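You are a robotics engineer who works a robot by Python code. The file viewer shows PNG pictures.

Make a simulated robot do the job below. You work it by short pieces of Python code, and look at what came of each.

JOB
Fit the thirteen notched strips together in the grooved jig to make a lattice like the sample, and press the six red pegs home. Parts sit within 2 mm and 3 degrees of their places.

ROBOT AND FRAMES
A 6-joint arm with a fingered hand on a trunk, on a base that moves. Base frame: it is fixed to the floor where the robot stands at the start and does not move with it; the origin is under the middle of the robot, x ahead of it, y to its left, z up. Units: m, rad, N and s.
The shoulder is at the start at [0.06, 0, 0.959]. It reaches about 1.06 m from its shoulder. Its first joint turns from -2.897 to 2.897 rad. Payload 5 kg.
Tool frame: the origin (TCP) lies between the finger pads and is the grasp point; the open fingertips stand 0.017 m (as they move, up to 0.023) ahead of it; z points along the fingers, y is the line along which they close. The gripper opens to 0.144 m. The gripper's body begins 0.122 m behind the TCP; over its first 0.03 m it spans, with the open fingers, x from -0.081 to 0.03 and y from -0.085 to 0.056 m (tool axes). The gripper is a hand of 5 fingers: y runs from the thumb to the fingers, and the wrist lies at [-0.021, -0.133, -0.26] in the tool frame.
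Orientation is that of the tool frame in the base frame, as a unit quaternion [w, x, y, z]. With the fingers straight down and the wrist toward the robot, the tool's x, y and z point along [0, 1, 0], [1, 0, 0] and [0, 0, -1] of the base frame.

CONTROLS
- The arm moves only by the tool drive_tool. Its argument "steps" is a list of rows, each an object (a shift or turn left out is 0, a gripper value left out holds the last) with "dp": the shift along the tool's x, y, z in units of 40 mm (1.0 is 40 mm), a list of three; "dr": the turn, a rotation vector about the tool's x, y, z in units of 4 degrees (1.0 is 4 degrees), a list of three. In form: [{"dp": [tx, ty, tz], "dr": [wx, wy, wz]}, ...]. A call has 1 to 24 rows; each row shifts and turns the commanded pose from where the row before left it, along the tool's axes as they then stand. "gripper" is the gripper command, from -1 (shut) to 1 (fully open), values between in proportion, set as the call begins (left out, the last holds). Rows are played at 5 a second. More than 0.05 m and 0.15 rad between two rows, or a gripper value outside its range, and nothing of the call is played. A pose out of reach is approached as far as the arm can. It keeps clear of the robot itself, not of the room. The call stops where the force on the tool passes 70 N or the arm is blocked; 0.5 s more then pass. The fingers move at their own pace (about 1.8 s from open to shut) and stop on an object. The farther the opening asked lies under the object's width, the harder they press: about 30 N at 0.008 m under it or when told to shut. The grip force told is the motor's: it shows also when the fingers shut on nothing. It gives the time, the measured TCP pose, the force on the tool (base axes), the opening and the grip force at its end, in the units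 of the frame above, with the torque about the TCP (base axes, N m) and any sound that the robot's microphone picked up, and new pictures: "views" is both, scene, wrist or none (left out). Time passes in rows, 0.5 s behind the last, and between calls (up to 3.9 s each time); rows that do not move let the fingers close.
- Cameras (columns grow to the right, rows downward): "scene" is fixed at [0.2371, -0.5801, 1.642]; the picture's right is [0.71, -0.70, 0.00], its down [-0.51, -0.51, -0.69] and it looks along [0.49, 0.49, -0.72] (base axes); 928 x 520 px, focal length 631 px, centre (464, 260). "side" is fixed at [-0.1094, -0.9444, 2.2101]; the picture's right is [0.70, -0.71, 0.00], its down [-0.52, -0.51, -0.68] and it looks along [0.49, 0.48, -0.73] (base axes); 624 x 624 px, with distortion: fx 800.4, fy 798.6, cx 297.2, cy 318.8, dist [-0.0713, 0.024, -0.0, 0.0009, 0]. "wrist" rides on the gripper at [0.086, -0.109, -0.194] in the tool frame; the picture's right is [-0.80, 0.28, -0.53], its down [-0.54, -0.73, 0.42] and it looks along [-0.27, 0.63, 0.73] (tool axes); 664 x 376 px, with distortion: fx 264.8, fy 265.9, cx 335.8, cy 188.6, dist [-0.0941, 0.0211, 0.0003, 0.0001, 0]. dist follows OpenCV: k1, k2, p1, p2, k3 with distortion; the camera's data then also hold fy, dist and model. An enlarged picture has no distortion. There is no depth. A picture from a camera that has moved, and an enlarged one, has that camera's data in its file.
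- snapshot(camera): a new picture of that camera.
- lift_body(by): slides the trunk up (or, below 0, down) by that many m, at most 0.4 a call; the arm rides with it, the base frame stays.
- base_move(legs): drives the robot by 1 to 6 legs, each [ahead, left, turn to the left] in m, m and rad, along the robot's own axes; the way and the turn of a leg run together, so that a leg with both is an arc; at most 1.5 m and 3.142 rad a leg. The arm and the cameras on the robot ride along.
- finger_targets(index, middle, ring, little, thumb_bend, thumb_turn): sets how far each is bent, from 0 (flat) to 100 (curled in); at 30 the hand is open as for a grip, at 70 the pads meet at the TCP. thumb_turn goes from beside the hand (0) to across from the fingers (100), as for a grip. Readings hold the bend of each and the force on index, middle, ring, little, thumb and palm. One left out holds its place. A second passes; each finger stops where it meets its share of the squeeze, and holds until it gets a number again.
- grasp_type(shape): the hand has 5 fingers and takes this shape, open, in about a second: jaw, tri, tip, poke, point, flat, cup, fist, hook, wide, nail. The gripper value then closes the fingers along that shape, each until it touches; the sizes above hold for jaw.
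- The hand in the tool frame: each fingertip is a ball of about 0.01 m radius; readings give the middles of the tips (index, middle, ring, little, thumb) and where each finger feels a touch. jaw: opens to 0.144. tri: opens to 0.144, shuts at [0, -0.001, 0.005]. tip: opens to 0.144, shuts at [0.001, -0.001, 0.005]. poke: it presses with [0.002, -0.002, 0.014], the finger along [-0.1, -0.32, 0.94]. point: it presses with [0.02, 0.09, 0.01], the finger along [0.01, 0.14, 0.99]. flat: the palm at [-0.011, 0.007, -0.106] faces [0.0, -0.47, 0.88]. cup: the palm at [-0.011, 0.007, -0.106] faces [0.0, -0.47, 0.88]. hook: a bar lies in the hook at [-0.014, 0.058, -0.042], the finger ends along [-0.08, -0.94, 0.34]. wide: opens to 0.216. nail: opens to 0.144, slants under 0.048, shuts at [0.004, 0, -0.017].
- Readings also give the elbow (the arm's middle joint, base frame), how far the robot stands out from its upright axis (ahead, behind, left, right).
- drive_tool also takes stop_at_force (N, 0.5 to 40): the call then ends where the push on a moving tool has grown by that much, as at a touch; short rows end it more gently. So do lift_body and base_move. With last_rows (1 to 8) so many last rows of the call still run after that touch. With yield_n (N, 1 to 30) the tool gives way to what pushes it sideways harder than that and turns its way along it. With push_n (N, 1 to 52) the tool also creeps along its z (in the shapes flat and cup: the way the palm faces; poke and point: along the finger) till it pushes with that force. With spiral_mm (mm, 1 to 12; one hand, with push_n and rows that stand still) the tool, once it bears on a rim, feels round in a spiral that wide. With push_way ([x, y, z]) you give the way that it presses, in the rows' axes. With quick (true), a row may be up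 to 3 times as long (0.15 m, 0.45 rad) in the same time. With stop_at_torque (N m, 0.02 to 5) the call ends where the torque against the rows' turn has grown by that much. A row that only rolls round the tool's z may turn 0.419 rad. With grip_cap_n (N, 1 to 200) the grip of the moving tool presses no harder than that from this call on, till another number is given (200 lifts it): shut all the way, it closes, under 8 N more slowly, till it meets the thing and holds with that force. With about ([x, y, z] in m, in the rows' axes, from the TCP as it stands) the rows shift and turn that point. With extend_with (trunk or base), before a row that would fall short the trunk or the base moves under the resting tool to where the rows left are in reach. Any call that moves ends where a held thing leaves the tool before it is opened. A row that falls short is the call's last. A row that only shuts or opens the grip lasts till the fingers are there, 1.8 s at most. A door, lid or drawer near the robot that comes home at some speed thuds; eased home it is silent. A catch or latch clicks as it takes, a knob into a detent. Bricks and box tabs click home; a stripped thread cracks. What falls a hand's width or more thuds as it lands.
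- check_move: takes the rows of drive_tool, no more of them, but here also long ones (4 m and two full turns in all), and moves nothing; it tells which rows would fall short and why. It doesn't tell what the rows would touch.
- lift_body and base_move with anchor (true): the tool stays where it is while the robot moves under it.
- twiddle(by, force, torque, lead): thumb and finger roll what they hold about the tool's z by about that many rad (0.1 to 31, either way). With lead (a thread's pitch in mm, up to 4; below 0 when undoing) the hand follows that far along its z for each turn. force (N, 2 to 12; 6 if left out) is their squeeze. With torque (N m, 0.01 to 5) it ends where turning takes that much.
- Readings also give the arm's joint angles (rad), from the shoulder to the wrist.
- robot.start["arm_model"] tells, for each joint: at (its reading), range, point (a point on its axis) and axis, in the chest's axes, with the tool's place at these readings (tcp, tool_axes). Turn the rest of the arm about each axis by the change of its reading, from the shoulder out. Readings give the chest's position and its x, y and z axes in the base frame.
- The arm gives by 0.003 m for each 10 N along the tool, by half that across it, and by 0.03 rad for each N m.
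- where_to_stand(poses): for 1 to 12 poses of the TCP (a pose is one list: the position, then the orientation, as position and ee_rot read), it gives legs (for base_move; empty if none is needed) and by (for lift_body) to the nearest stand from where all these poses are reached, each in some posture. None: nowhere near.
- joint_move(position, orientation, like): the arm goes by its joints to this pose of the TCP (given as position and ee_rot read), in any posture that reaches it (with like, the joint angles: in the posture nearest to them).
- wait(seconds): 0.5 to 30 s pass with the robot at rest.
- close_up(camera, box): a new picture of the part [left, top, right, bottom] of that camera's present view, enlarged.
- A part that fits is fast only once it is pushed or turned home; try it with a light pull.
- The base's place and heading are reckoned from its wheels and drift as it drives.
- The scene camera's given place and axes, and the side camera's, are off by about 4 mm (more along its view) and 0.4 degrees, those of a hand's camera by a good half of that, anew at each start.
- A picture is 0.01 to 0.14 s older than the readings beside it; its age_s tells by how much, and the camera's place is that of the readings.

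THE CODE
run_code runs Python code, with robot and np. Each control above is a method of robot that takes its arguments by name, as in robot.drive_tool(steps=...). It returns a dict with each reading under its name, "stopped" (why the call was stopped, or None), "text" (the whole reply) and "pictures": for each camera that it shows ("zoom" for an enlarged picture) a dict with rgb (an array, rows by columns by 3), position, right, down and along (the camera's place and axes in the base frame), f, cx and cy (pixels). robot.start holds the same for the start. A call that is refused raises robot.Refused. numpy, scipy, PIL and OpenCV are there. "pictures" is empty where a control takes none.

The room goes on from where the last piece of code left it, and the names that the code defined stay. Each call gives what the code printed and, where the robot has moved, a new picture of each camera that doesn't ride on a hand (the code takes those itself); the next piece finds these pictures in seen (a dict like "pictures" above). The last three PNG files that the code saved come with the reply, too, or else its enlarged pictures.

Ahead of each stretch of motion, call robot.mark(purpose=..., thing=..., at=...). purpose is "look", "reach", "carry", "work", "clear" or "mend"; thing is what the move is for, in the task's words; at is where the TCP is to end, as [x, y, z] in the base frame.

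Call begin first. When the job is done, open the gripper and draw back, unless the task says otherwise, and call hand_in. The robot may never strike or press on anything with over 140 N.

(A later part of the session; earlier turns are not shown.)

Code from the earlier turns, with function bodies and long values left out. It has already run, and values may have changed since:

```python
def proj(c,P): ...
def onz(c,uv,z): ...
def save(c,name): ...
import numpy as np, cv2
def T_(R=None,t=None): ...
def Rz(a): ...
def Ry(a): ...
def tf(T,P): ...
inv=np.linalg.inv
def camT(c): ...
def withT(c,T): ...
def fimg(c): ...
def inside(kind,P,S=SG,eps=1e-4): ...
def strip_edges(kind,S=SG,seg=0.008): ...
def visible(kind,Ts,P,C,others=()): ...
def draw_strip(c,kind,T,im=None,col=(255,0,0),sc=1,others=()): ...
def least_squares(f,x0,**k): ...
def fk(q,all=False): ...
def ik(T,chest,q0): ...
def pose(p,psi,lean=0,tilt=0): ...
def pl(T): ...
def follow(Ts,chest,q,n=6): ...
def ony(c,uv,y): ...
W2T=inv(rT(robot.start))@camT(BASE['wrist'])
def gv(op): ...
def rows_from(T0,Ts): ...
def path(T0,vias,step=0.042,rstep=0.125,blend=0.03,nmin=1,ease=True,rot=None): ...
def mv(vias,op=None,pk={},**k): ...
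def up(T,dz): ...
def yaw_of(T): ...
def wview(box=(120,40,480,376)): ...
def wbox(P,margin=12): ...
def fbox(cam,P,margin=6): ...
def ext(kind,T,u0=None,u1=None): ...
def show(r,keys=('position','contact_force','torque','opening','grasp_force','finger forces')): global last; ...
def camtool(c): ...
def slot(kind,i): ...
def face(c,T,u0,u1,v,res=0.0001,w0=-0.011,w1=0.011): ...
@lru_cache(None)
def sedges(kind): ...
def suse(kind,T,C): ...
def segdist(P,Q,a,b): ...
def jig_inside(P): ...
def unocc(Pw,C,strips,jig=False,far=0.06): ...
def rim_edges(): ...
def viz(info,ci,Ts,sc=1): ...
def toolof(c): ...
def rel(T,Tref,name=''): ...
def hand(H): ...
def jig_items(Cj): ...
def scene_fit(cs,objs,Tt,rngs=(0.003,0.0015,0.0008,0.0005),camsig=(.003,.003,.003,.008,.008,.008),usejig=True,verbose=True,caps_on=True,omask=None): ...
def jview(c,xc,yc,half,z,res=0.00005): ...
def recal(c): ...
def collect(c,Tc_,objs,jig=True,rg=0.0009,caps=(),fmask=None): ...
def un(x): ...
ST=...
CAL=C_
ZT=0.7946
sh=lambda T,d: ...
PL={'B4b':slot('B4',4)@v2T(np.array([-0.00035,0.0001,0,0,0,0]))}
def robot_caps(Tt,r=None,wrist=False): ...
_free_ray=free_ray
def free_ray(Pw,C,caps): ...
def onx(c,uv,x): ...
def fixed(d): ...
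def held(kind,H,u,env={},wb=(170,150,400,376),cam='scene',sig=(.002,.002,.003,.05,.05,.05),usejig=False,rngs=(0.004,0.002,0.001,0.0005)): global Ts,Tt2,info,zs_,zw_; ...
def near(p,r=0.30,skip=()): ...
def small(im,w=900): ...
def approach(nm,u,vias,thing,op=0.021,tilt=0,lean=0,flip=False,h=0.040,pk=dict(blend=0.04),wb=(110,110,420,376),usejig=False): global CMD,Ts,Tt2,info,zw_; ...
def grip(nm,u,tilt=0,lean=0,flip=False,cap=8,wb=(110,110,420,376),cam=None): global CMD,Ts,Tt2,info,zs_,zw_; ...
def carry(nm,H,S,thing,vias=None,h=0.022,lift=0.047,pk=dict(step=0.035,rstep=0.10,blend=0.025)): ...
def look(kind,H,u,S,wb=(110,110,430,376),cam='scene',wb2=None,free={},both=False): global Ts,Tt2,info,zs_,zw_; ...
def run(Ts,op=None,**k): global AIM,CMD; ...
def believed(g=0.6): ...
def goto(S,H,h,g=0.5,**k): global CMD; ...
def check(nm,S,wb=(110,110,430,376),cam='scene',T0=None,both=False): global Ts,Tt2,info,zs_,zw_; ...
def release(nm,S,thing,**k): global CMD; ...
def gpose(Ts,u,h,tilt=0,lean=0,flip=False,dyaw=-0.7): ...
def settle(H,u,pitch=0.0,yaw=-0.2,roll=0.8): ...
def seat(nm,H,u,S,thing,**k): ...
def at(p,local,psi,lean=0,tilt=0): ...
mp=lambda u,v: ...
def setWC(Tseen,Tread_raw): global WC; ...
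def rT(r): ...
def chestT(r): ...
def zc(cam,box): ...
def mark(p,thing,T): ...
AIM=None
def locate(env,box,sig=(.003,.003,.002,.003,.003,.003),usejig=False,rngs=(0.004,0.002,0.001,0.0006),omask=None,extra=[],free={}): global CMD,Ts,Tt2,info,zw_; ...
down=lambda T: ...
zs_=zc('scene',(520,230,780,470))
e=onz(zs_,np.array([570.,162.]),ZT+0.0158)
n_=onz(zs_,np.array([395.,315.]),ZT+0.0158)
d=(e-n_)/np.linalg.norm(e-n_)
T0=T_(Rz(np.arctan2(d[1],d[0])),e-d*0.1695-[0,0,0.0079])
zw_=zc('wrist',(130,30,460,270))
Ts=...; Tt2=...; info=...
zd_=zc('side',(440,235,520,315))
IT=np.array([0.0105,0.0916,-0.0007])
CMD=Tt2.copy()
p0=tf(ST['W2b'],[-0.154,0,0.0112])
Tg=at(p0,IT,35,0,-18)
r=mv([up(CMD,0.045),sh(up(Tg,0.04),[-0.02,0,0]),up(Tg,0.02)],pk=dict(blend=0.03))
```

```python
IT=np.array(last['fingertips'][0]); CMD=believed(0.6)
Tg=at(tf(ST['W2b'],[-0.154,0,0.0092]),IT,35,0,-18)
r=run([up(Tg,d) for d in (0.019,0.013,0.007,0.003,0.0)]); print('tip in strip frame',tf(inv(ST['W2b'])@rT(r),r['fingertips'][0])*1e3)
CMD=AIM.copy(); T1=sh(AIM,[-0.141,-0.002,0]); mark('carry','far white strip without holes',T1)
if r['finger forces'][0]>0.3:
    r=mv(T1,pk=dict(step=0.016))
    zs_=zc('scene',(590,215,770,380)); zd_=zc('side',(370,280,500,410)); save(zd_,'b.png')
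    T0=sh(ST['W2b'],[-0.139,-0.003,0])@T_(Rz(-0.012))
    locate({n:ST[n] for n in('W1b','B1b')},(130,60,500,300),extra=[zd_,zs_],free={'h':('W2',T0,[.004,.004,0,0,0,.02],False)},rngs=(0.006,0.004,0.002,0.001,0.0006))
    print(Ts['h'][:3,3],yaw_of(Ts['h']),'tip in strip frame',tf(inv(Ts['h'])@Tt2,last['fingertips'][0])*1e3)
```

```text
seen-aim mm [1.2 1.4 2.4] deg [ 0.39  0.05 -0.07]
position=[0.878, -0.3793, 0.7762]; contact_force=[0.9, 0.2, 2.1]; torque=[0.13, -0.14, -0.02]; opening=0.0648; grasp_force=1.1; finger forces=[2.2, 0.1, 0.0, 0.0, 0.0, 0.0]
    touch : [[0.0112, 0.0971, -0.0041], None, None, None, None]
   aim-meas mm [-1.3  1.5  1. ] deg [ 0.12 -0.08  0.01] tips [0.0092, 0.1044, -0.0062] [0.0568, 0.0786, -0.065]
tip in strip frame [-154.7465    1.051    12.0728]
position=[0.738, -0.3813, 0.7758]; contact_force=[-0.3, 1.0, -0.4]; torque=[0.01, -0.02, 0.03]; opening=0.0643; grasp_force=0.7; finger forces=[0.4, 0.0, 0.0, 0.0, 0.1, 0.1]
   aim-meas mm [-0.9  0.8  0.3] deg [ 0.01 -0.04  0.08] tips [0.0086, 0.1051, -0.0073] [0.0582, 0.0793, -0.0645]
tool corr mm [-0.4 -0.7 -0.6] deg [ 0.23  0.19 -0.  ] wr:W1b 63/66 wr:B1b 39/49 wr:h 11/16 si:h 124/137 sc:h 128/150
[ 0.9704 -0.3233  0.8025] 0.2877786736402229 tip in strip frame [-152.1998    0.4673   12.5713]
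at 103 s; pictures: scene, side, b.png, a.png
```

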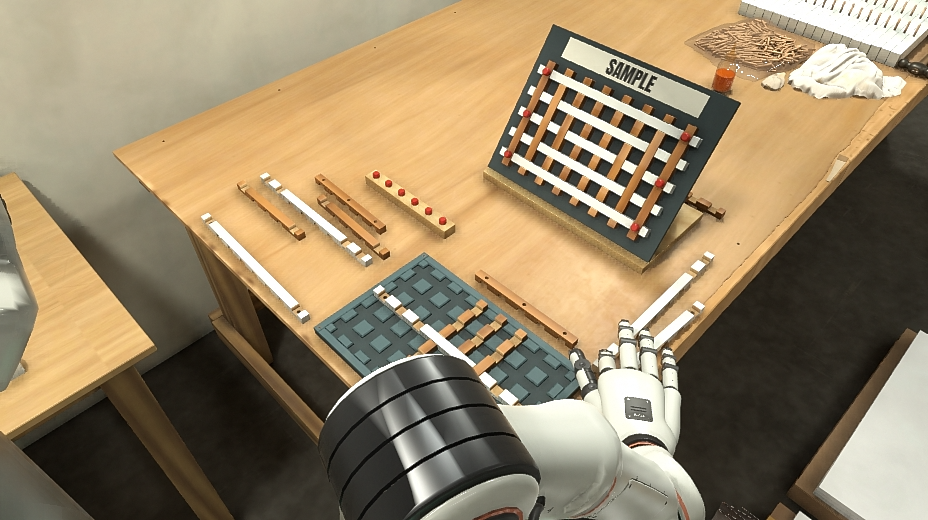

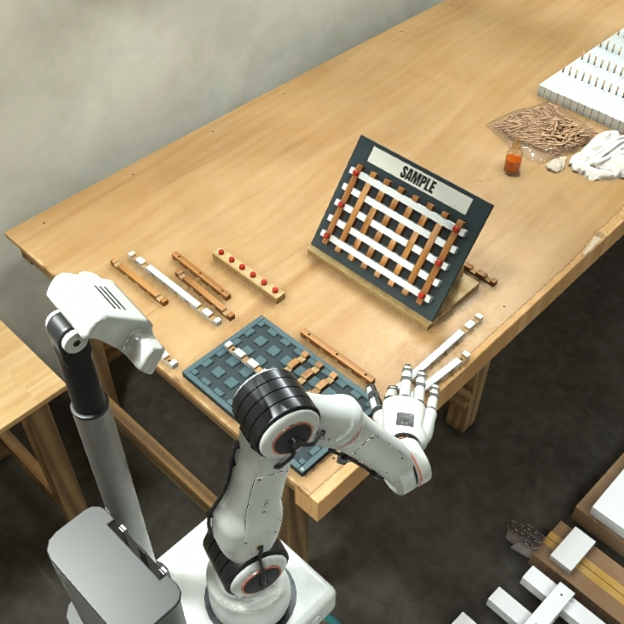

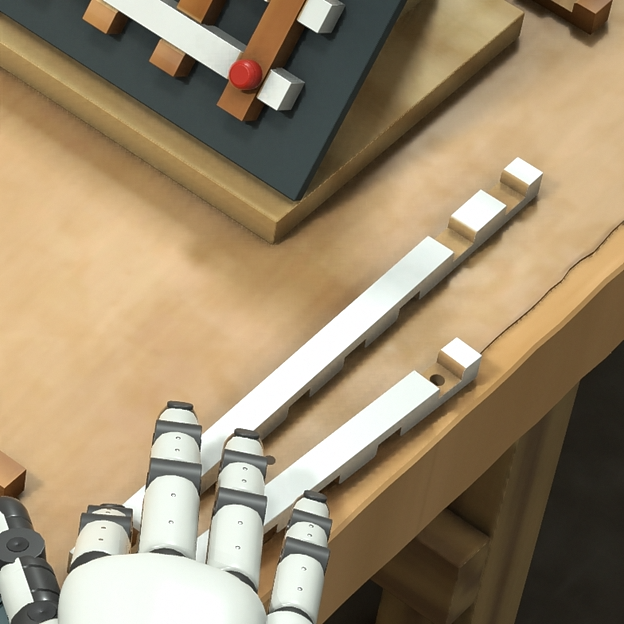

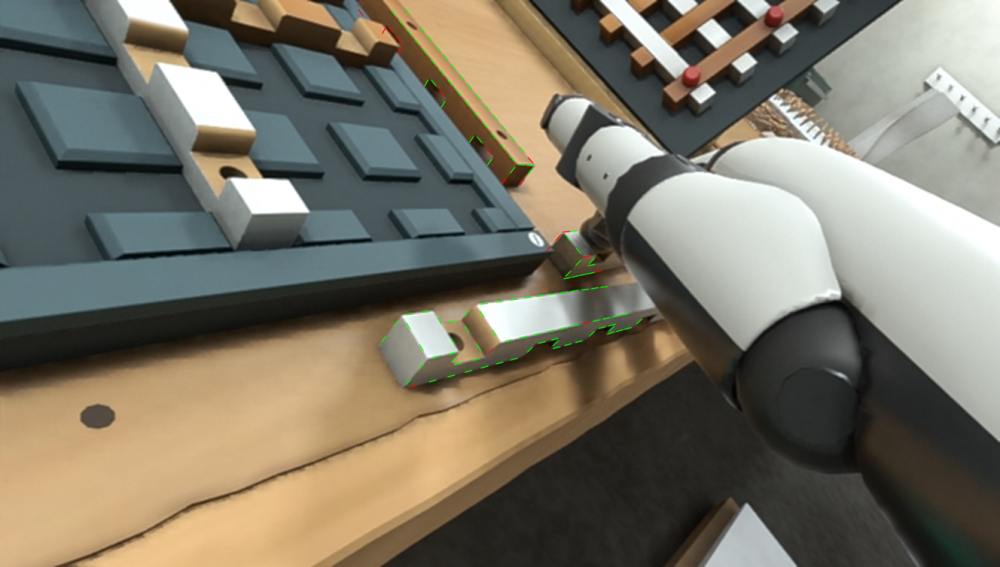

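```python
ST['W2b']=Ts['h']
zq=zc('side',(440,235,520,315)); print('post corner',onz(zq,np.array([180.,321.]),ZT+0.02),'base corner',onz(zq,np.array([305.,374.]),ZT+0.02),onz(zq,np.array([298.,411.]),ZT))
CN=np.array([1.2276,-0.2567])
ang=np.arctan2(1.074-0.82,1.208-1.037)
BOX={'board':(T_(Ry(-ang),[1.1225,-0.058,0.947])@T_(None,[0,0,-0.005]),np.array([0.156,0.2,0.005])),
     'lattice':(T_(Ry(-ang),[1.1225,-0.058,0.947])@T_(None,[-0.02,0,0.013]),np.array([0.115,0.178,0.013])),
     'post':(T_(None,[1.155,-0.058,0.87]),np.array([0.066,0.157,0.06])),'post2':(T_(None,[1.195,-0.058,0.97]),np.array([0.026,0.157,0.06])),
     'base':(T_(None,[1.126,-0.058,ZT+0.01]),np.array([0.1016,0.1987,0.01]))}
FCAP={'thumb1':((.0582,.079,-.0645),(.062,.055,-.082),.013),'thumb2':((.062,.055,-.082),(.056,.02,-.105),.016),'thumb3':((.056,.02,-.105),(.03,-.04,-.14),.028),'index':((.0086,.105,-.0073),(.014,.07,-.06),.011),'index2':((.014,.07,-.06),(.012,.03,-.1),.014),
 'middle':((-.015,.151,-.028),(-.015,.03,-.096),.012),'ring':((-.046,.139,-.034),(-.04,.03,-.1),.012),'little':((-.078,.107,-.051),(-.062,.02,-.11),.012),'palm':((0,-.05,-.15),(-.05,-.05,-.15),.04),'cam':((.086,-.109,-.194),(.09,-.12,-.21),.026),'wrist':((-.021,-.06,-.175),(-.021,-.133,-.26),.055)}
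def clear(T,caps=FCAP,boxes=BOX,el=None):
    out=[]
    for n,(a,b,rr) in caps.items():
        P=tf(T,np.linspace(a,b,8))
        for m,(Tb,h) in boxes.items():
            q=np.abs(tf(inv(Tb),P))-h; d=np.linalg.norm(np.maximum(q,0),axis=1)+np.minimum(q.max(1),0); out.append((round((d.min()-rr)*1e3),n,m))
    return sorted(out)[:3]
IT=np.array(last['fingertips'][0])
def Bpt(th,s,off=0.0232):
    t=np.radians(th); return CN-s*np.array([np.sin(t),np.cos(t)])-off*np.array([-np.cos(t),np.sin(t)])
zb=ZT+0.015
way=[((1.15,-0.335,zb+0.035),32),((1.29,-0.305,zb+0.03),28),((1.289,-0.2603,zb+0.022),28),((1.289,-0.2603,zb),28),((1.283,-0.2603,zb),28),((1.252,-0.297,zb),28)]+[((*Bpt(th,s),zb),28+th*0.1) for th,s in ((15,44),(30,48),(45,52),(58,55))]+[((1.16,-0.29,zb+.005),38),((1.1,-0.292,zb+.005),42),((1.05,-0.292,zb+.005),42),((1.0,-0.285,zb+.005),42),((0.85,-0.2,zb+.005),42)]
q=np.array(last['joint angles'])
for p,psi in way:
    T=at(p,IT,psi,0,-20); (q,e),=follow([T],chestT(last),q); print(np.round(p,4),psi,clear(T),q,round(e,4))
```

```text
post corner [ 1.2209 -0.2139  0.8146] base corner [ 1.2292 -0.2577  0.8146] [ 1.2326 -0.2565  0.7946]
[ 1.15   -0.335   0.8446] 32 [(45, 'thumb1', 'board'), (58, 'thumb2', 'board'), (67, 'thumb1', 'lattice')] [ 0.1494  0.7369  0.      1.4181  1.2102  0.6817 -1.9597] 0.0
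[ 1.29   -0.305   0.8396] 28 [(50, 'thumb3', 'board'), (54, 'thumb1', 'post'), (59, 'thumb1', 'post2')] [ 0.0616  1.2003  0.      0.5982  0.6887  0.7074 -1.276 ] 0.0
[ 1.289  -0.2603  0.8316] 28 [(10, 'thumb1', 'post'), (16, 'thumb2', 'post'), (24, 'thumb3', 'board')] [ 0.0022  1.1921  0.      0.633   0.6959  0.6357 -1.2249] 0.0
[ 1.289  -0.2603  0.8096] 28 [(10, 'thumb1', 'post'), (16, 'thumb2', 'post'), (27, 'thumb1', 'base')] [ 0.0022  1.2179  0.      0.6394  0.7441  0.6116 -1.267 ] 0.0
[ 1.283  -0.2603  0.8096] 28 [(9, 'thumb1', 'post'), (16, 'thumb2', 'post'), (24, 'index', 'base')] [ 0.0022  1.1813  0.      0.7072  0.7936  0.5896 -1.3113] 0.0
[ 1.252  -0.297   0.8096] 28 [(30, 'thumb1', 'base'), (35, 'thumb3', 'board'), (36, 'index', 'base')] [ 0.0536  1.0434  0.      0.9618  1.0091  0.5701 -1.5671] 0.0
[-10.138  -42.7634   0.8096] 29.5 [(43928, 'middle', 'base'), (43929, 'middle', 'board'), (43930, 'thumb1', 'base')] [ 1.8162  1.4655  0.      0.2033 -0.8188 -0.2753 -0.6127] 42.6107
[-22.7523 -41.8375   0.8096] 31.0 [(47867, 'middle', 'base'), (47871, 'middle', 'board'), (47885, 'middle', 'lattice')] [ 2.0802  1.4652  0.      0.208  -0.9368 -0.261  -0.7245] 46.412
[-35.5255 -37.0427   0.8096] 32.5 [(51815, 'middle', 'base'), (51821, 'middle', 'board'), (51830, 'middle', 'lattice')] [ 2.3461  1.4649  0.      0.2106 -1.2447 -0.2232 -0.8441] 50.2484
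[-45.4028 -29.4219   0.8096] 33.8 [(54779, 'middle', 'base'), (54788, 'middle', 'board'), (54791, 'middle', 'lattice')] [ 2.578   1.4649  0.      0.2137 -1.6151 -0.178  -0.933 ] 53.1441
[ 1.16   -0.29    0.8146] 38 [(12, 'thumb1', 'board'), (19, 'thumb2', 'board'), (22, 'index', 'base')] [ 0.1121  0.8574  0.      1.2872  1.1566  0.7491 -1.9805] 0.0
[ 1.1    -0.292   0.8146] 42 [(23, 'thumb1', 'board'), (24, 'index', 'base'), (33, 'middle', 'base')] [ 0.1479  0.747   0.      1.4847  1.1986  0.83   -2.165 ] 0.0
[ 1.05   -0.292   0.8146] 42 [(22, 'middle', 'board'), (23, 'index', 'board'), (24, 'index', 'base')] [ 0.1607  0.631   0.      1.6883  1.2922  0.8302 -2.2998] 0.0
[ 1.     -0.285   0.8146] 42 [(12, 'middle', 'board'), (26, 'index', 'base'), (29, 'middle', 'base')] [ 0.1627  0.5217  0.      1.8753  1.3806  0.8303 -2.4185] 0.0
[ 0.85   -0.2     0.8146] 42 [(110, 'ring', 'lattice'), (114, 'ring', 'base'), (121, 'little', 'lattice')] [-0.0042  0.2014  0.      2.3799  1.7824  0.7595 -2.718 ] 0.0
at 103 s; pictures: 280_zoom.png
```

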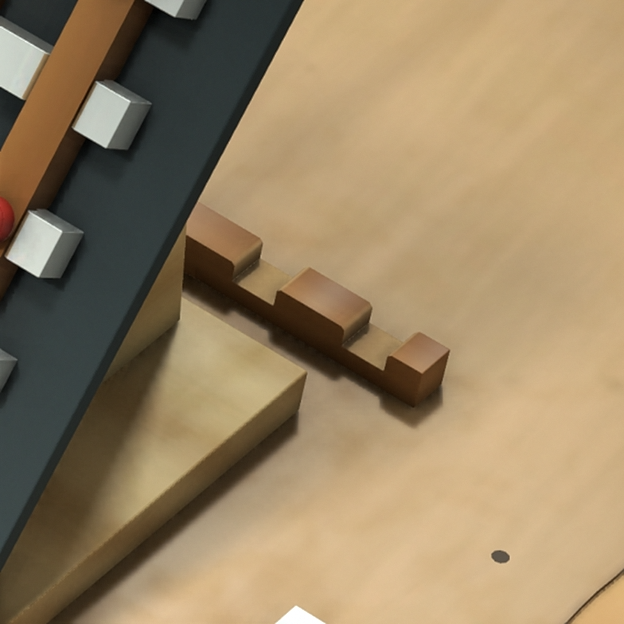

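```python
CMD=believed(0.5)
F=lambda p,psi,tilt=-20: at(p,IT,psi,0,tilt)
mark('reach','brown strip behind the sample',F((1.284,-0.2603,zb),28))
Ts_=path(CMD,[up(CMD,0.035),F((1.15,-0.335,zb+0.04),32),F((1.285,-0.31,zb+0.032),28),F((1.289,-0.262,zb+0.022),28)],blend=0.025,step=0.036)
print(len(Ts_),min(clear(T)[0] for T in Ts_),robot.check_move(steps=rows_from(CMD,Ts_[:24]))['text'][:40])
r=run(Ts_)
zd_=zc('side',(440,235,530,325)); zs_=zc('scene',(660,165,815,252))
locate({n:ST[n] for n in('W2b','B3b')},(200,90,460,300),omask=lambda c,n,P:(P[:,1]<-0.2)|(n!='B3b'))
print('tip',tf(Tt2,last['fingertips'][0])); save(zs_,'b.png'); save(zd_,'c.png')
```

```text
seen-aim mm [ 0.1  0.6 -0.3] deg [ 0.32  0.32 -0.1 ]
18 (12, 'thumb1', 'post') every row is in reach
fingertips at the 
position=[1.2026, -0.3106, 0.7899]; contact_force=[0.0, -0.5, -0.1]; torque=[0.01, -0.01, -0.04]; opening=0.064; grasp_force=0.1; finger forces=[0.0, 0.0, 0.1, 0.0, 0.0, 0.1]
   aim-meas mm [1.1 2.1 1.9] deg [ 0.32  0.3  -0.01] tips [0.0088, 0.1058, -0.0077] [0.0582, 0.0793, -0.0645]
tool corr mm [-0.1 -1.1 -0.2] deg [ 0.06 -0.12  0.06] wr:W2b 15/15 wr:B3b 32/38
tip [ 1.2883 -0.2641  0.8343]
at 108 s; pictures: scene, side, a.png, b.png, c.png
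```

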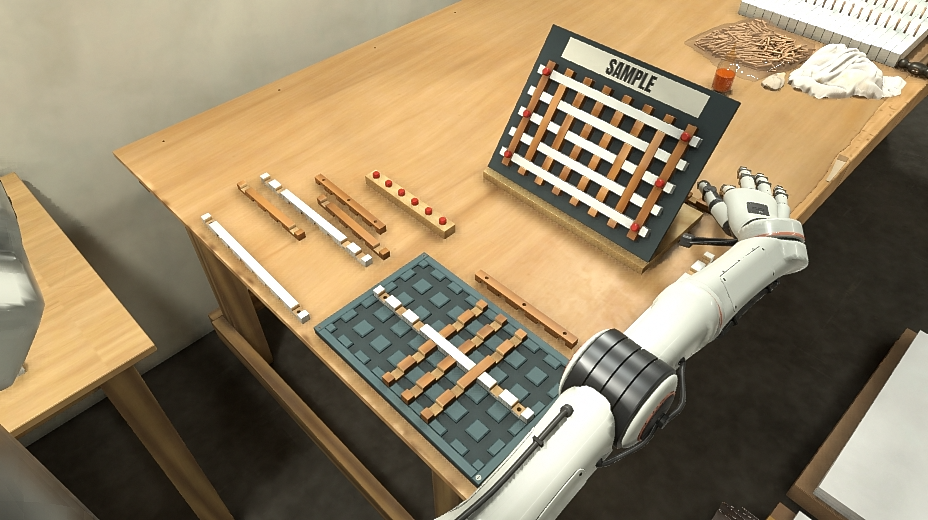

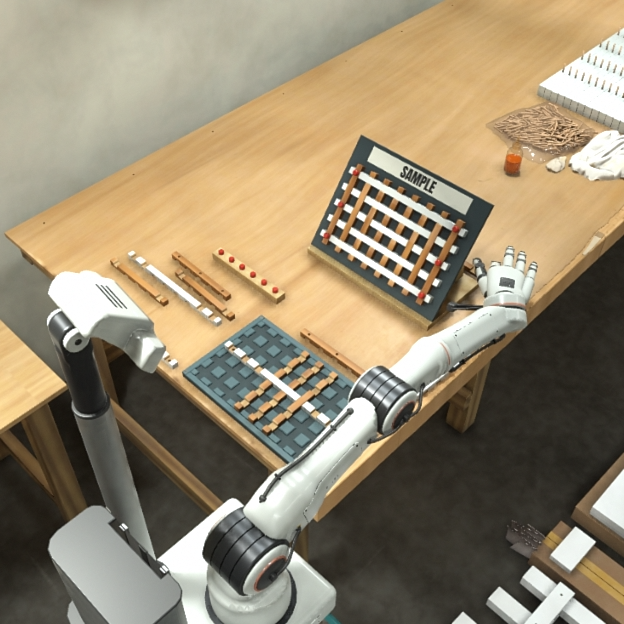

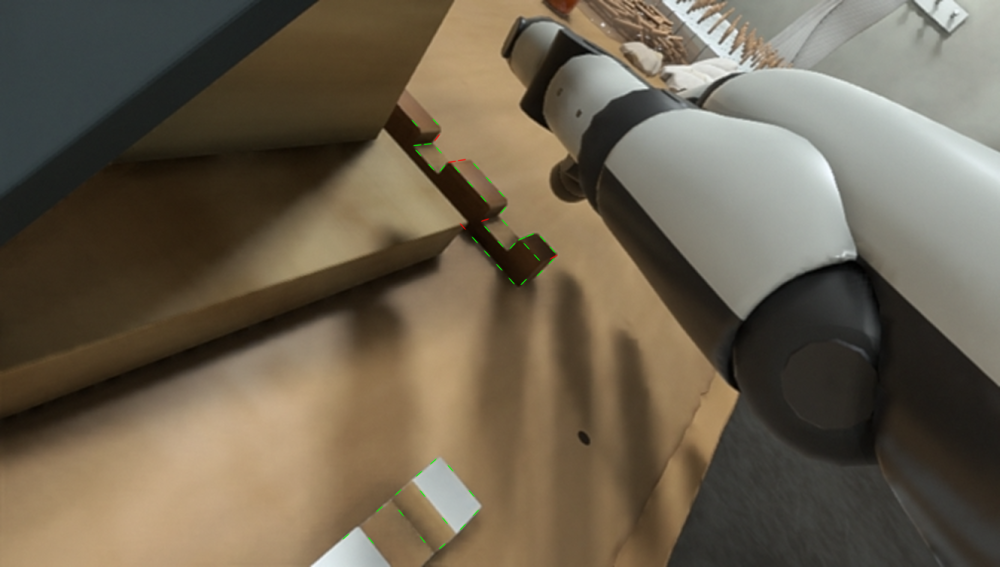

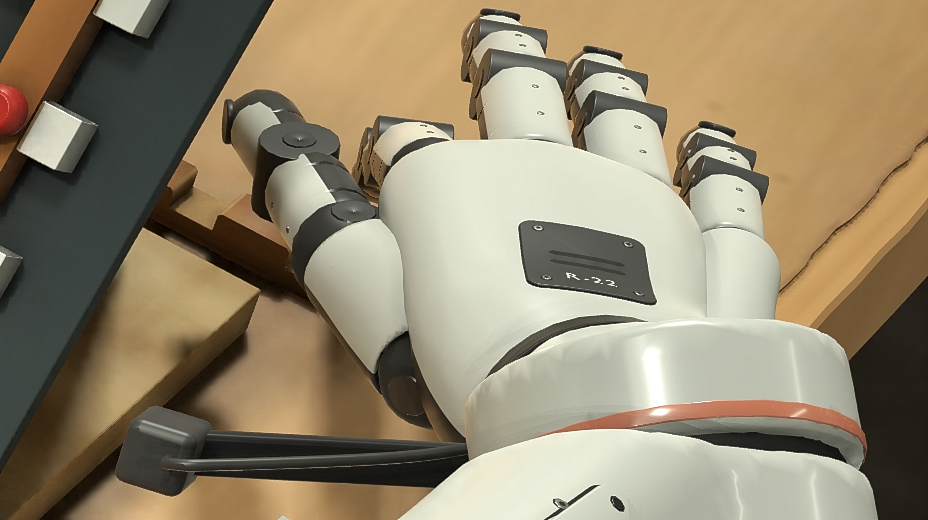

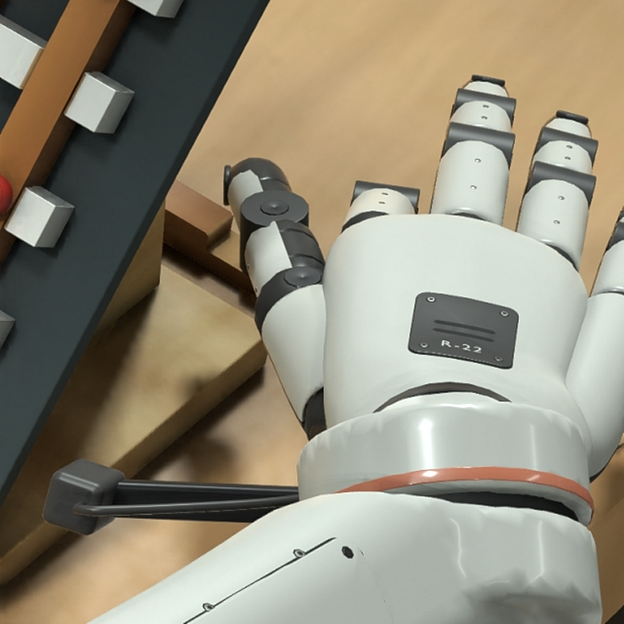

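```python
IT=np.array(last['fingertips'][0]); CMD=believed(0.6); CN=np.array([1.229,-0.257])
mark('carry','brown strip behind the sample',F((0.85,-0.2,zb+0.005),42))
v=[F((1.291,-0.2603,zb+0.012),28),F((1.291,-0.2603,zb),28),F((1.283,-0.2603,zb),28),F((1.254,-0.296,zb),28),F((*Bpt(14,0.044,0.0245),zb),28)]
print([np.round(tf(T,IT),4) for T in v])
Ts_=path(CMD,v,step=0.005,blend=0.002,ease=False); print(len(Ts_),min(clear(T)[0] for T in Ts_))
r=run(Ts_,stop_at_force=4)
def sview(box=(200,90,460,300)):
    global zw_,zs_,zd_
    zw_=zc('wrist',box); zd_=zc('side',(430,215,550,335)); save(np.hstack([cv2.resize(zw_['rgb'],(880,500)),cv2.resize(zd_['rgb'],(500,500))]),'b.png')
def from_ball(th,d=0.009):
    B=tf(rT(last),last['fingertips'][0]); R=Rz(np.radians(90-th)); return T_(R,np.r_[B[:2],ZT+0.0079]-R@np.array([-0.088,-0.008-d,0]))
sview()
```

```text
seen-aim mm [-1.6 -1.3 -2.4] deg [-0.17 -0.29  0.08]
[array([ 1.291 , -0.2603,  0.8216]), array([ 1.291 , -0.2603,  0.8096]), array([ 1.283 , -0.2603,  0.8096]), array([ 1.254 , -0.296 ,  0.8096]), array([ 1.2421, -0.3056,  0.8096])]
19 (10, 'thumb1', 'post')
position=[1.1541, -0.3527, 0.7674]; contact_force=[-0.4, -0.2, 0.3]; torque=[0.0, 0.01, 0.02]; opening=0.0629; grasp_force=0.2; finger forces=[0.2, 0.0, 0.0, 0.0, 0.0, 0.0]
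   aim-meas mm [-1.3  2.3  2.1] deg [ 0.35 -0.08 -0.24] tips [0.0098, 0.1069, -0.0103] [0.0582, 0.0793, -0.0645]
at 112 s; pictures: scene, side, b.png
```

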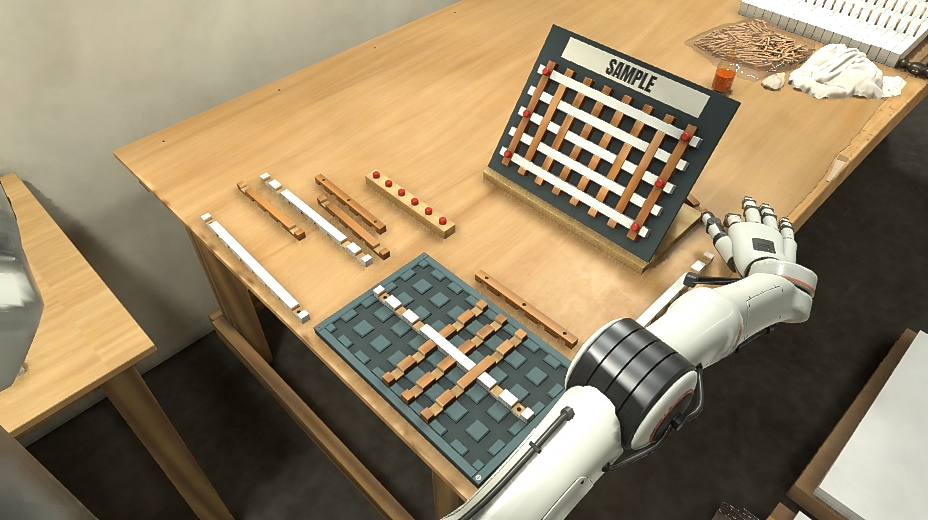

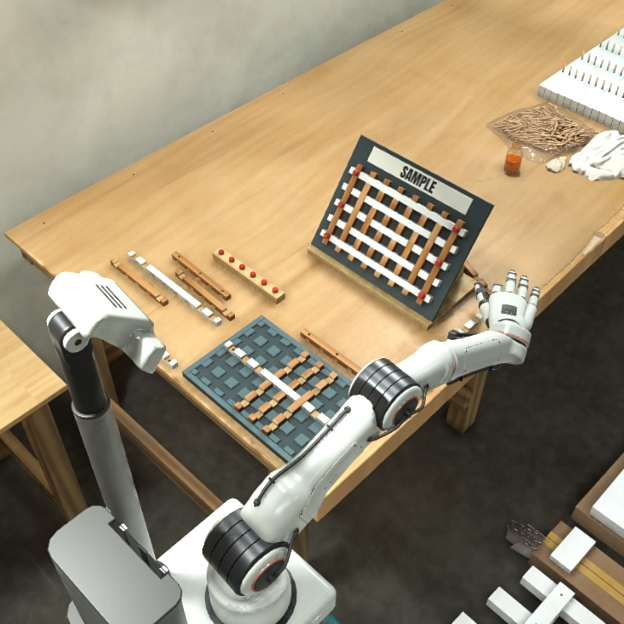

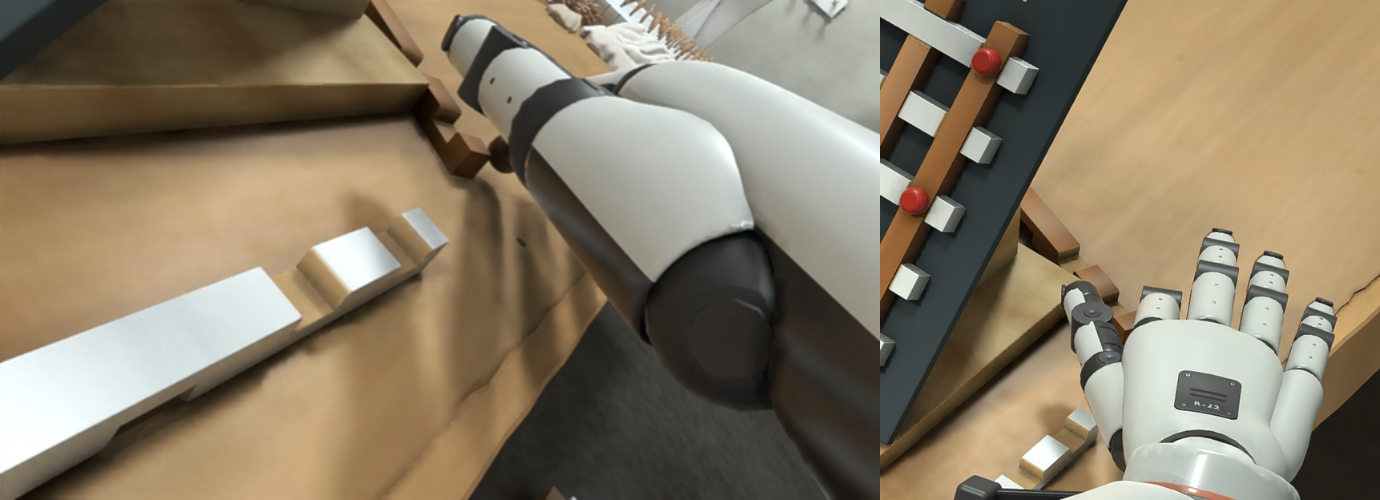

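```python
def fitB3(T0s,verbose=True):
    global Tt2,Ts,info
    best=None
    def om(c,n,P):
        if n!='h': return np.ones(len(P),bool)
        C=camT(c)[:3,3]; d=C-P; d/=np.linalg.norm(d,axis=1,keepdims=True); Q=P[:,None]+d[:,None]*np.arange(0.002,0.45,0.003)[None,:,None]; ok=np.ones(len(P),bool)
        for m,(Tb,h) in BOX.items(): ok&=~(np.abs(tf(inv(Tb),Q))<h+0.001).all(2).any(1)
        if c['cam']!='wrist': ok&=_free_ray(P,C,[(tf(rT(last),a),tf(rT(last),b),rr) for a,b,rr in FCAP.values()]+[(tf(rT(last),[0,.02,-.11]),tf(rT(last),[-.05,.02,-.11]),.03)])
        return ok
    for T0 in T0s:
        a,b,c=scene_fit([zw_,zd_],{**fixed({n:ST[n] for n in('W2b','W1b','B1b')}),'h':('B3',T0,[.006,.006,0,0,0,.08],False)},toolof(zw_),camsig=(.002,.002,.0015,.003,.003,.003),rngs=(0.006,0.003,0.0015,0.0007),usejig=False,omask=om,verbose=False)
        sc=sum(int((np.abs(e)<0.0003).sum()) for o,e in zip(c['obs'],c['e']) if o[1]=='h'); n=sum(len(e) for o,e in zip(c['obs'],c['e']) if o[1]=='h')
        if best is None or sc>best[0]: best=(sc,n,a,b,c)
    _,_,Tt2,Ts,info=best; T=Ts['h']; ST['B3b']=T
    print('inliers',best[:2],'strip',T[:3,3],'turned %.1f'%(90-yaw_of(T)),'tip',tf(Tt2,last['fingertips'][0]),'tip in strip',np.round(tf(inv(T)@Tt2,last['fingertips'][0])*1e3,1),'corner in strip',np.round(tf(inv(T),np.r_[CN,0.8])[:2]*1e3,1))
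    save(np.hstack([cv2.resize(viz(info,0,Ts,2),(880,500),interpolation=cv2.INTER_AREA),cv2.resize(viz(info,1,Ts),(500,500))]),'b.png')
def at_corner(th,s):
    R=Rz(np.radians(90-th)); return T_(R,np.r_[CN,ZT+0.0079]-R@np.array([s,0.0082,0]))
e=onz(zd_,np.array([(1066-880)*624/500,245*624/500]),ZT+0.0158); print(e)
fitB3([at_corner(th,s) for th in (12,18,24) for s in (-0.052,-0.06,-0.068)])
```

```text
[ 1.2532 -0.2276  0.8104]
inliers (58, 70) strip [ 1.2654 -0.198   0.8025] turned 21.9 tip [ 1.2406 -0.3061  0.8139] tip in strip [-109.5  -17.3   11.4] corner in strip [-68.3  11.8]
at 112 s; pictures: b.png
```

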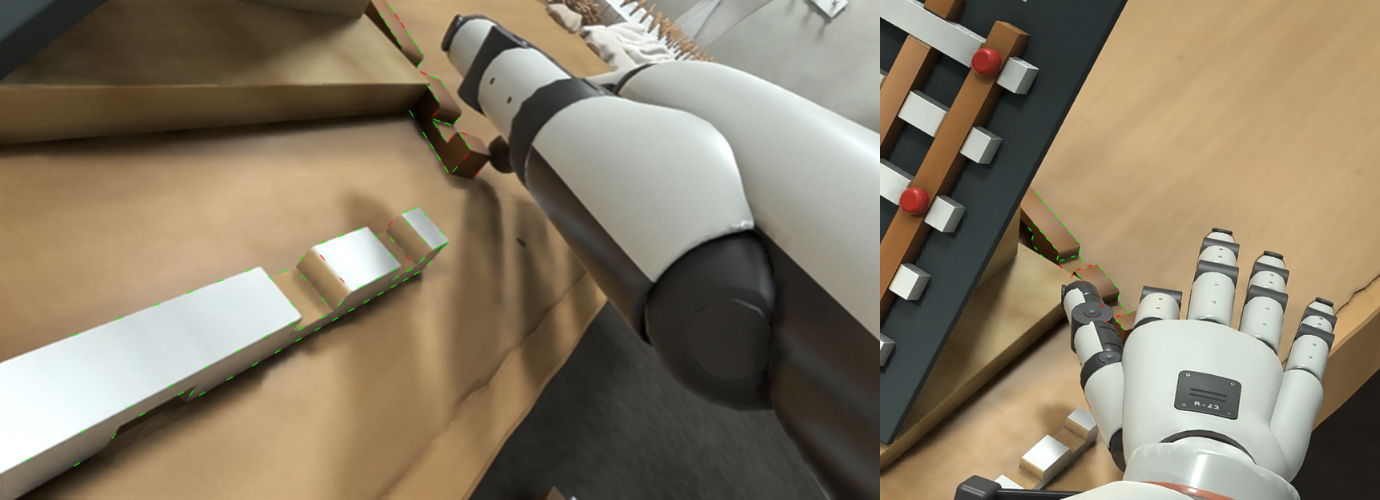

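```python
IT=np.array(last['fingertips'][0]); CMD=believed(0.6); CN=np.array([1.2326,-0.256]); T=ST['B3b']
BOX['base']=(T_(None,[1.129,-0.058,ZT+0.009]),np.array([0.1036,0.198,0.009]))
P=lambda u,v,h: np.r_[tf(T,[u,v,0])[:2],ZT+h]
v=[F(P(-0.106,-0.024,0.017),28,-16),F(P(-0.096,-0.0235,0.012),28,-10)]
for th in np.linspace(24,62,7): v.append(F((*Bpt(th,0.029+(th-24)*0.00008,0.0165+0.0126-(th-22)/40*0.003),ZT+0.012),28,-10))
Ts_=path(CMD,v,step=0.0048,rstep=0.05,blend=0.002,ease=False); print(len(Ts_),min(clear(T)[0] for T in Ts_),robot.check_move(steps=rows_from(CMD,Ts_[:24]))['text'][:30])
r=run(Ts_,stop_at_force=4)
sview()
fitB3([at_corner(th,s) for th in (48,56,64,72) for s in (-0.058,-0.068)])
```

```text
seen-aim mm [-0.2 -1.1 -1.6] deg [-0.23 -0.01  0.25]
12 (16, 'thumb3', 'board') every row is in reach
fingerti
position=[1.1241, -0.3457, 0.7752]; contact_force=[-0.2, 0.4, -0.2]; torque=[0.04, 0.01, -0.07]; opening=0.0598; grasp_force=0.6; finger forces=[0.2, 0.0, 0.0, 0.1, 0.0, 0.0]
   aim-meas mm [-0.4  2.6 -2.3] deg [-0.06  0.04  0.2 ] tips [0.0114, 0.1084, -0.0152] [0.0582, 0.0793, -0.0645]
inliers (60, 93) strip [ 1.2964 -0.2347  0.8025] turned 64.4 tip [ 1.2159 -0.2913  0.8096] tip in strip [-97.  -16.2   7.1] corner in strip [-66.7   8.4]
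at 115 s; pictures: scene, side, b.png
```

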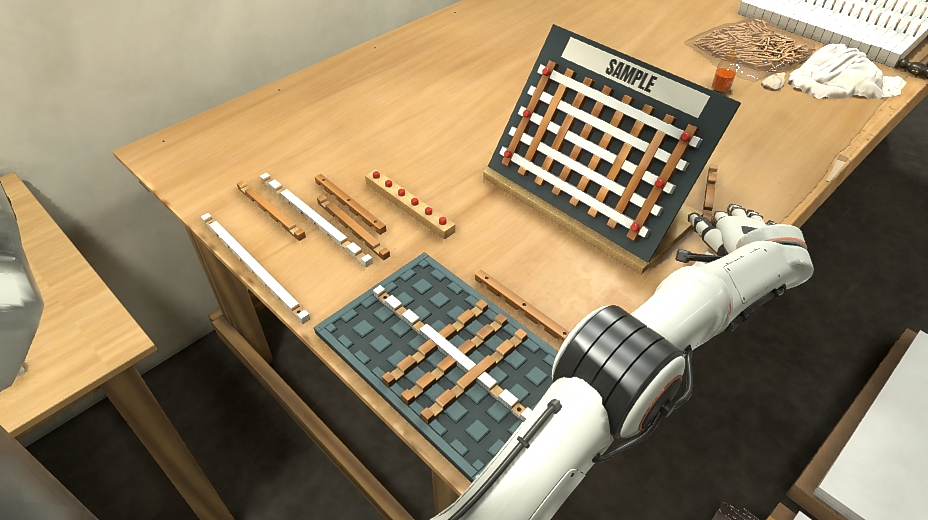

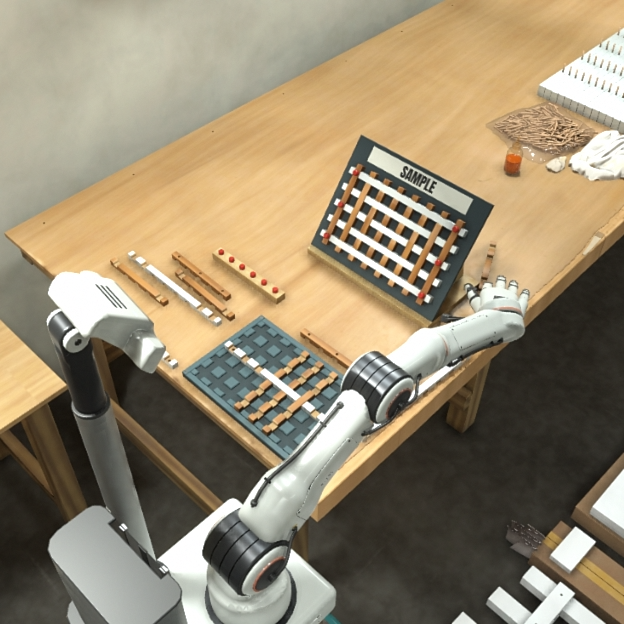

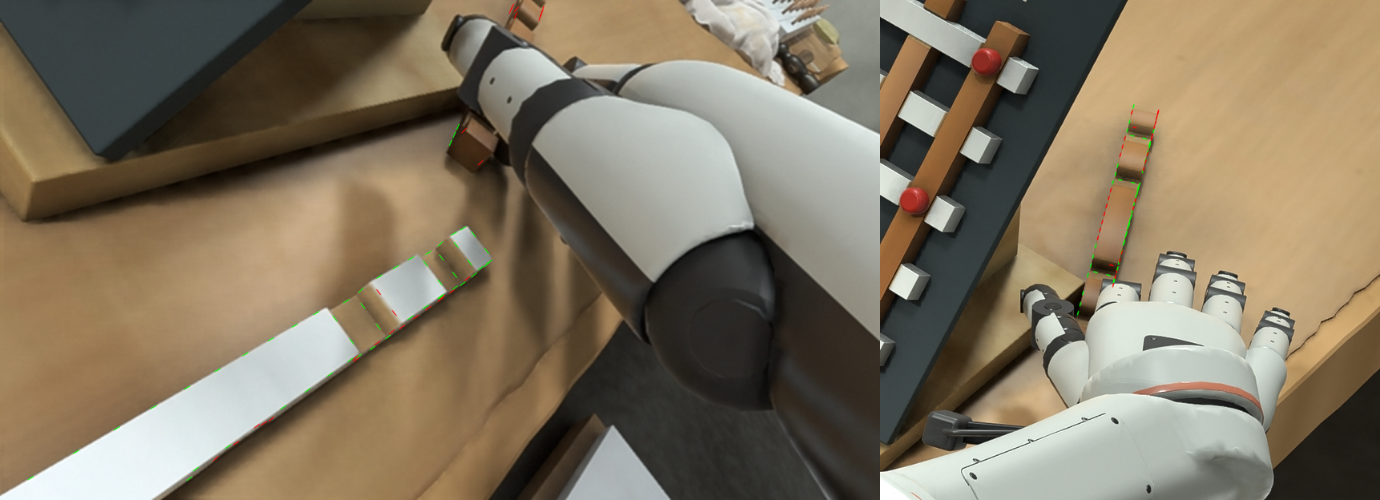

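```python
IT=np.array(last['fingertips'][0]); CMD=believed(0.6); T=ST['B3b']
IT0=IT.copy(); a=F(P(-0.097,-0.02,0.034),28,-10)
IT=np.array([0.0105,0.1,-0.007]); b=F(P(-0.088,-0.002,0.043),34,-10)
Ts_=path(CMD,[a,b],step=0.008,blend=0.004); print(len(Ts_),min(clear(T_x)[0] for T_x in Ts_))
r=run(Ts_,grip_cap_n=30); print(r['bend'])
sview(); fitB3([ST['B3b']])
```

```text
seen-aim mm [ 0.8 -0.3  1.7] deg [ 0.19 -0.28 -0.15]
8 (4, 'thumb3', 'board')
position=[1.1383, -0.3331, 0.8127]; contact_force=[0.5, 0.5, 0.8]; torque=[0.0, -0.03, -0.02]; opening=0.0591; grasp_force=0.0; finger forces=[0.0, 0.0, 0.0, 0.0, 0.1, 0.0]
   aim-meas mm [ 0.7  2.1 -0.3] deg [0.26 0.01 0.02] tips [0.0114, 0.1084, -0.0152] [0.0582, 0.0793, -0.0645]
[19.0, 0.0, 0.0, 0.0, 32.0, 1.0]
inliers (53, 79) strip [ 1.2918 -0.2378  0.8025] turned 65.0 tip [ 1.2229 -0.2701  0.8475] tip in strip [-76.1  -0.2  45. ] corner in strip [-61.3   8.5]
at 117 s; pictures: scene, side, b.png
```

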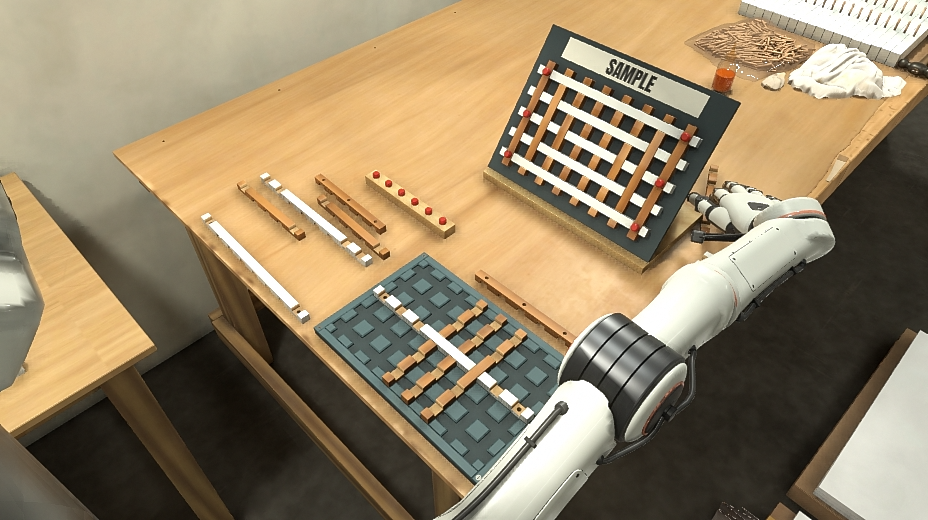

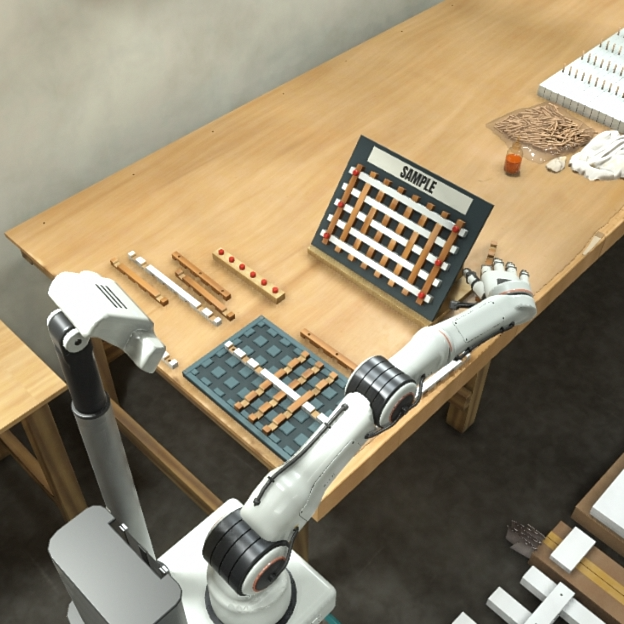

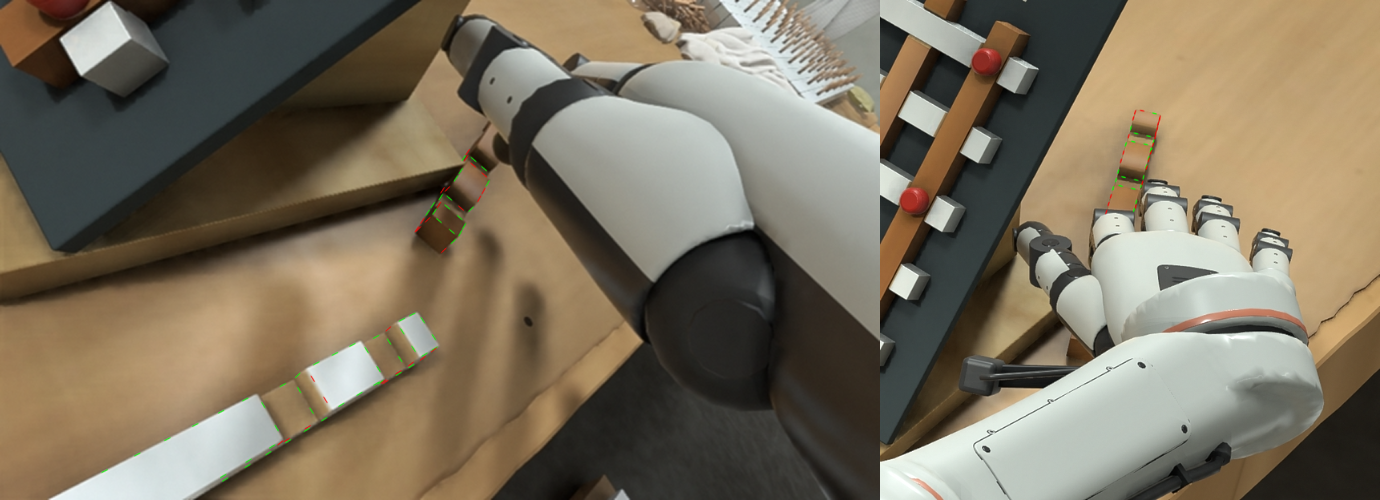

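```python
IT=np.array(last['fingertips'][0]); T=ST['B3b']
z=zc('wrist',(300,120,400,200)); ct=withT(z,W2T@CAL['wrist']); im=(255*(z['rgb']/255.)**0.55).astype(np.uint8); c=proj(ct,IT); rad=0.0095*z['f']/((IT-ct['position'])@ct['along'])
cv2.circle(im,tuple(int(v) for v in c),int(rad),(255,0,0),1); draw_strip(withT(z,info['D']@camT(z)),'B3',T,im,col=(0,255,0)); save(im,'a.png')
zn=ZT+0.0079+0.0095
n0=tf(T,[-0.088,-0.001,0])
lane=[(n0[0],n0[1],42),(*tf(T,[-0.112,-0.001,0])[:2],43),(1.165,-0.2915,45),(1.12,-0.293,47),(1.06,-0.293,47),(1.0,-0.289,47),(0.95,-0.272,47),(0.90,-0.243,47),(0.862,-0.216,47)]
q=np.array(last['joint angles'])
for x,y,psi in lane:
    Tx=F((x,y,zn),psi,-16); (q,e),=follow([Tx],chestT(last),q); print(round(x,3),round(y,3),clear(Tx),q,round(e,4))
```

```text
1.212 -0.276 [(12, 'index', 'base'), (25, 'middle', 'base'), (28, 'thumb1', 'base')] [ 0.0945  1.1072  0.      0.803   0.7507  0.9086 -1.643 ] 0.0
1.191 -0.286 [(22, 'index', 'base'), (22, 'middle', 'base'), (29, 'thumb2', 'board')] [ 0.1157  1.0356  0.      0.9341  0.8074  0.9079 -1.7418] 0.0
1.165 -0.291 [(24, 'middle', 'base'), (27, 'index', 'base'), (27, 'thumb1', 'board')] [ 0.1359  0.9755  0.      1.0434  0.8445  0.9321 -1.8439] 0.0
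1.12 -0.293 [(21, 'thumb1', 'board'), (24, 'middle', 'base'), (29, 'index', 'base')] [ 0.1551  0.8628  0.      1.2469  0.9166  0.9371 -1.9879] 0.0
1.06 -0.293 [(24, 'middle', 'base'), (29, 'index', 'base'), (31, 'index', 'board')] [ 0.1702  0.7052  0.      1.5259  1.0363  0.9012 -2.1442] 0.0
1.0 -0.289 [(10, 'middle', 'board'), (21, 'middle', 'base'), (32, 'index', 'base')] [ 0.1814  0.5668  0.      1.7639  1.1374  0.8818 -2.2809] 0.0
0.95 -0.272 [(27, 'middle', 'base'), (31, 'middle', 'lattice'), (33, 'middle', 'board')] [ 0.1657  0.4545  0.      1.9502  1.2337  0.8551 -2.3785] 0.0
0.9 -0.243 [(60, 'ring', 'base'), (62, 'ring', 'lattice'), (68, 'ring', 'board')] [ 0.1194  0.3427  0.      2.1277  1.3536  0.8151 -2.4642] 0.0
0.862 -0.216 [(94, 'ring', 'lattice'), (96, 'ring', 'base'), (103, 'little', 'base')] [ 0.0637  0.2589  0.      2.2544  1.4627  0.7776 -2.5236] 0.0
at 117 s; pictures: a.png
```

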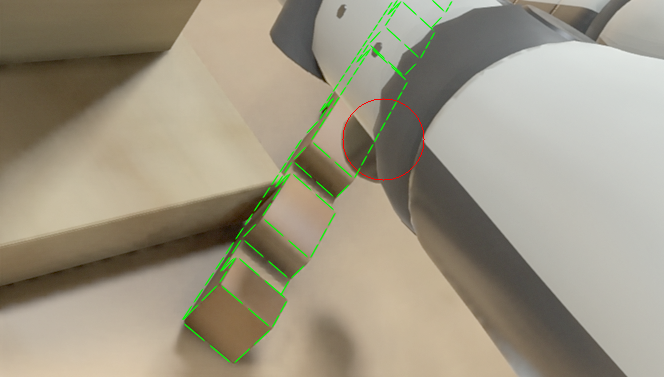

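```python
CMD=believed(0.6)
Tg=F((n0[0],n0[1],zn),42,-16)
Ts_=path(CMD,[up(Tg,0.016),Tg],step=0.007,blend=0.004); print(len(Ts_),min(clear(T_x)[0] for T_x in Ts_))
r=run(Ts_); print('tip in strip',tf(inv(T)@rT(r),r['fingertips'][0])*1e3)
if r['finger forces'][0]>0.3:
    CMD=AIM.copy()
    Ts_=path(CMD,[F((x,y,zn),psi,-16) for x,y,psi in lane[1:5]],step=0.012,blend=0.012); c=min(clear(T_x)[0] for T_x in Ts_); print(len(Ts_),c)
    if c[0]>=9: r=run(Ts_)
    zw_=zc('wrist',(200,90,460,300)); zd_=zc('side',(410,240,530,360))
    B=tf(rT(r),r['fingertips'][0])
    fitB3([T_(Rz(np.radians(90-th)),np.r_[B[:2],ZT+0.0079]-Rz(np.radians(90-th))@np.array([-0.086,v_,0])) for th in (76,80,84) for v_ in (-0.004,0.003)])
```

```text
seen-aim mm [ 0.2 -0.1  0.1] deg [-0.25 -0.06  0.06]
9 (7, 'thumb3', 'board')
position=[1.1402, -0.3457, 0.7691]; contact_force=[-1.2, -0.1, 2.3]; torque=[0.13, -0.11, -0.01]; opening=0.0583; grasp_force=0.6; finger forces=[1.5, 0.0, 0.0, 0.1, 0.1, 0.0]
    touch : [[0.0133, 0.1192, -0.0101], None, None, None, None]
   aim-meas mm [-0.7  1.4  2.1] deg [ 0.54 -0.17 -0.05] tips [0.0118, 0.1108, -0.0172] [0.0582, 0.0793, -0.0645]
tip in strip [-88.9148  -0.2371  14.6616]
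15 (14, 'index', 'base')
position=[0.995, -0.3682, 0.7671]; contact_force=[0.4, 0.1, -1.1]; torque=[0.03, -0.01, 0.0]; opening=0.0543; grasp_force=0.2; finger forces=[0.1, 0.1, 0.0, 0.1, 0.0, 0.1]
   aim-meas mm [-0.9  1.4 -0. ] deg [ 0.24  0.19 -0.18] tips [0.011, 0.1121, -0.0248] [0.0582, 0.0793, -0.0645]
inliers (15, 28) strip [ 1.1422 -0.2676  0.8025] turned 75.9 tip [ 1.0612 -0.2929  0.8221] tip in strip [-84.6  -4.8  19.6] corner in strip [ 90.5 -10.8]
at 123 s; pictures: scene, side, b.png
```

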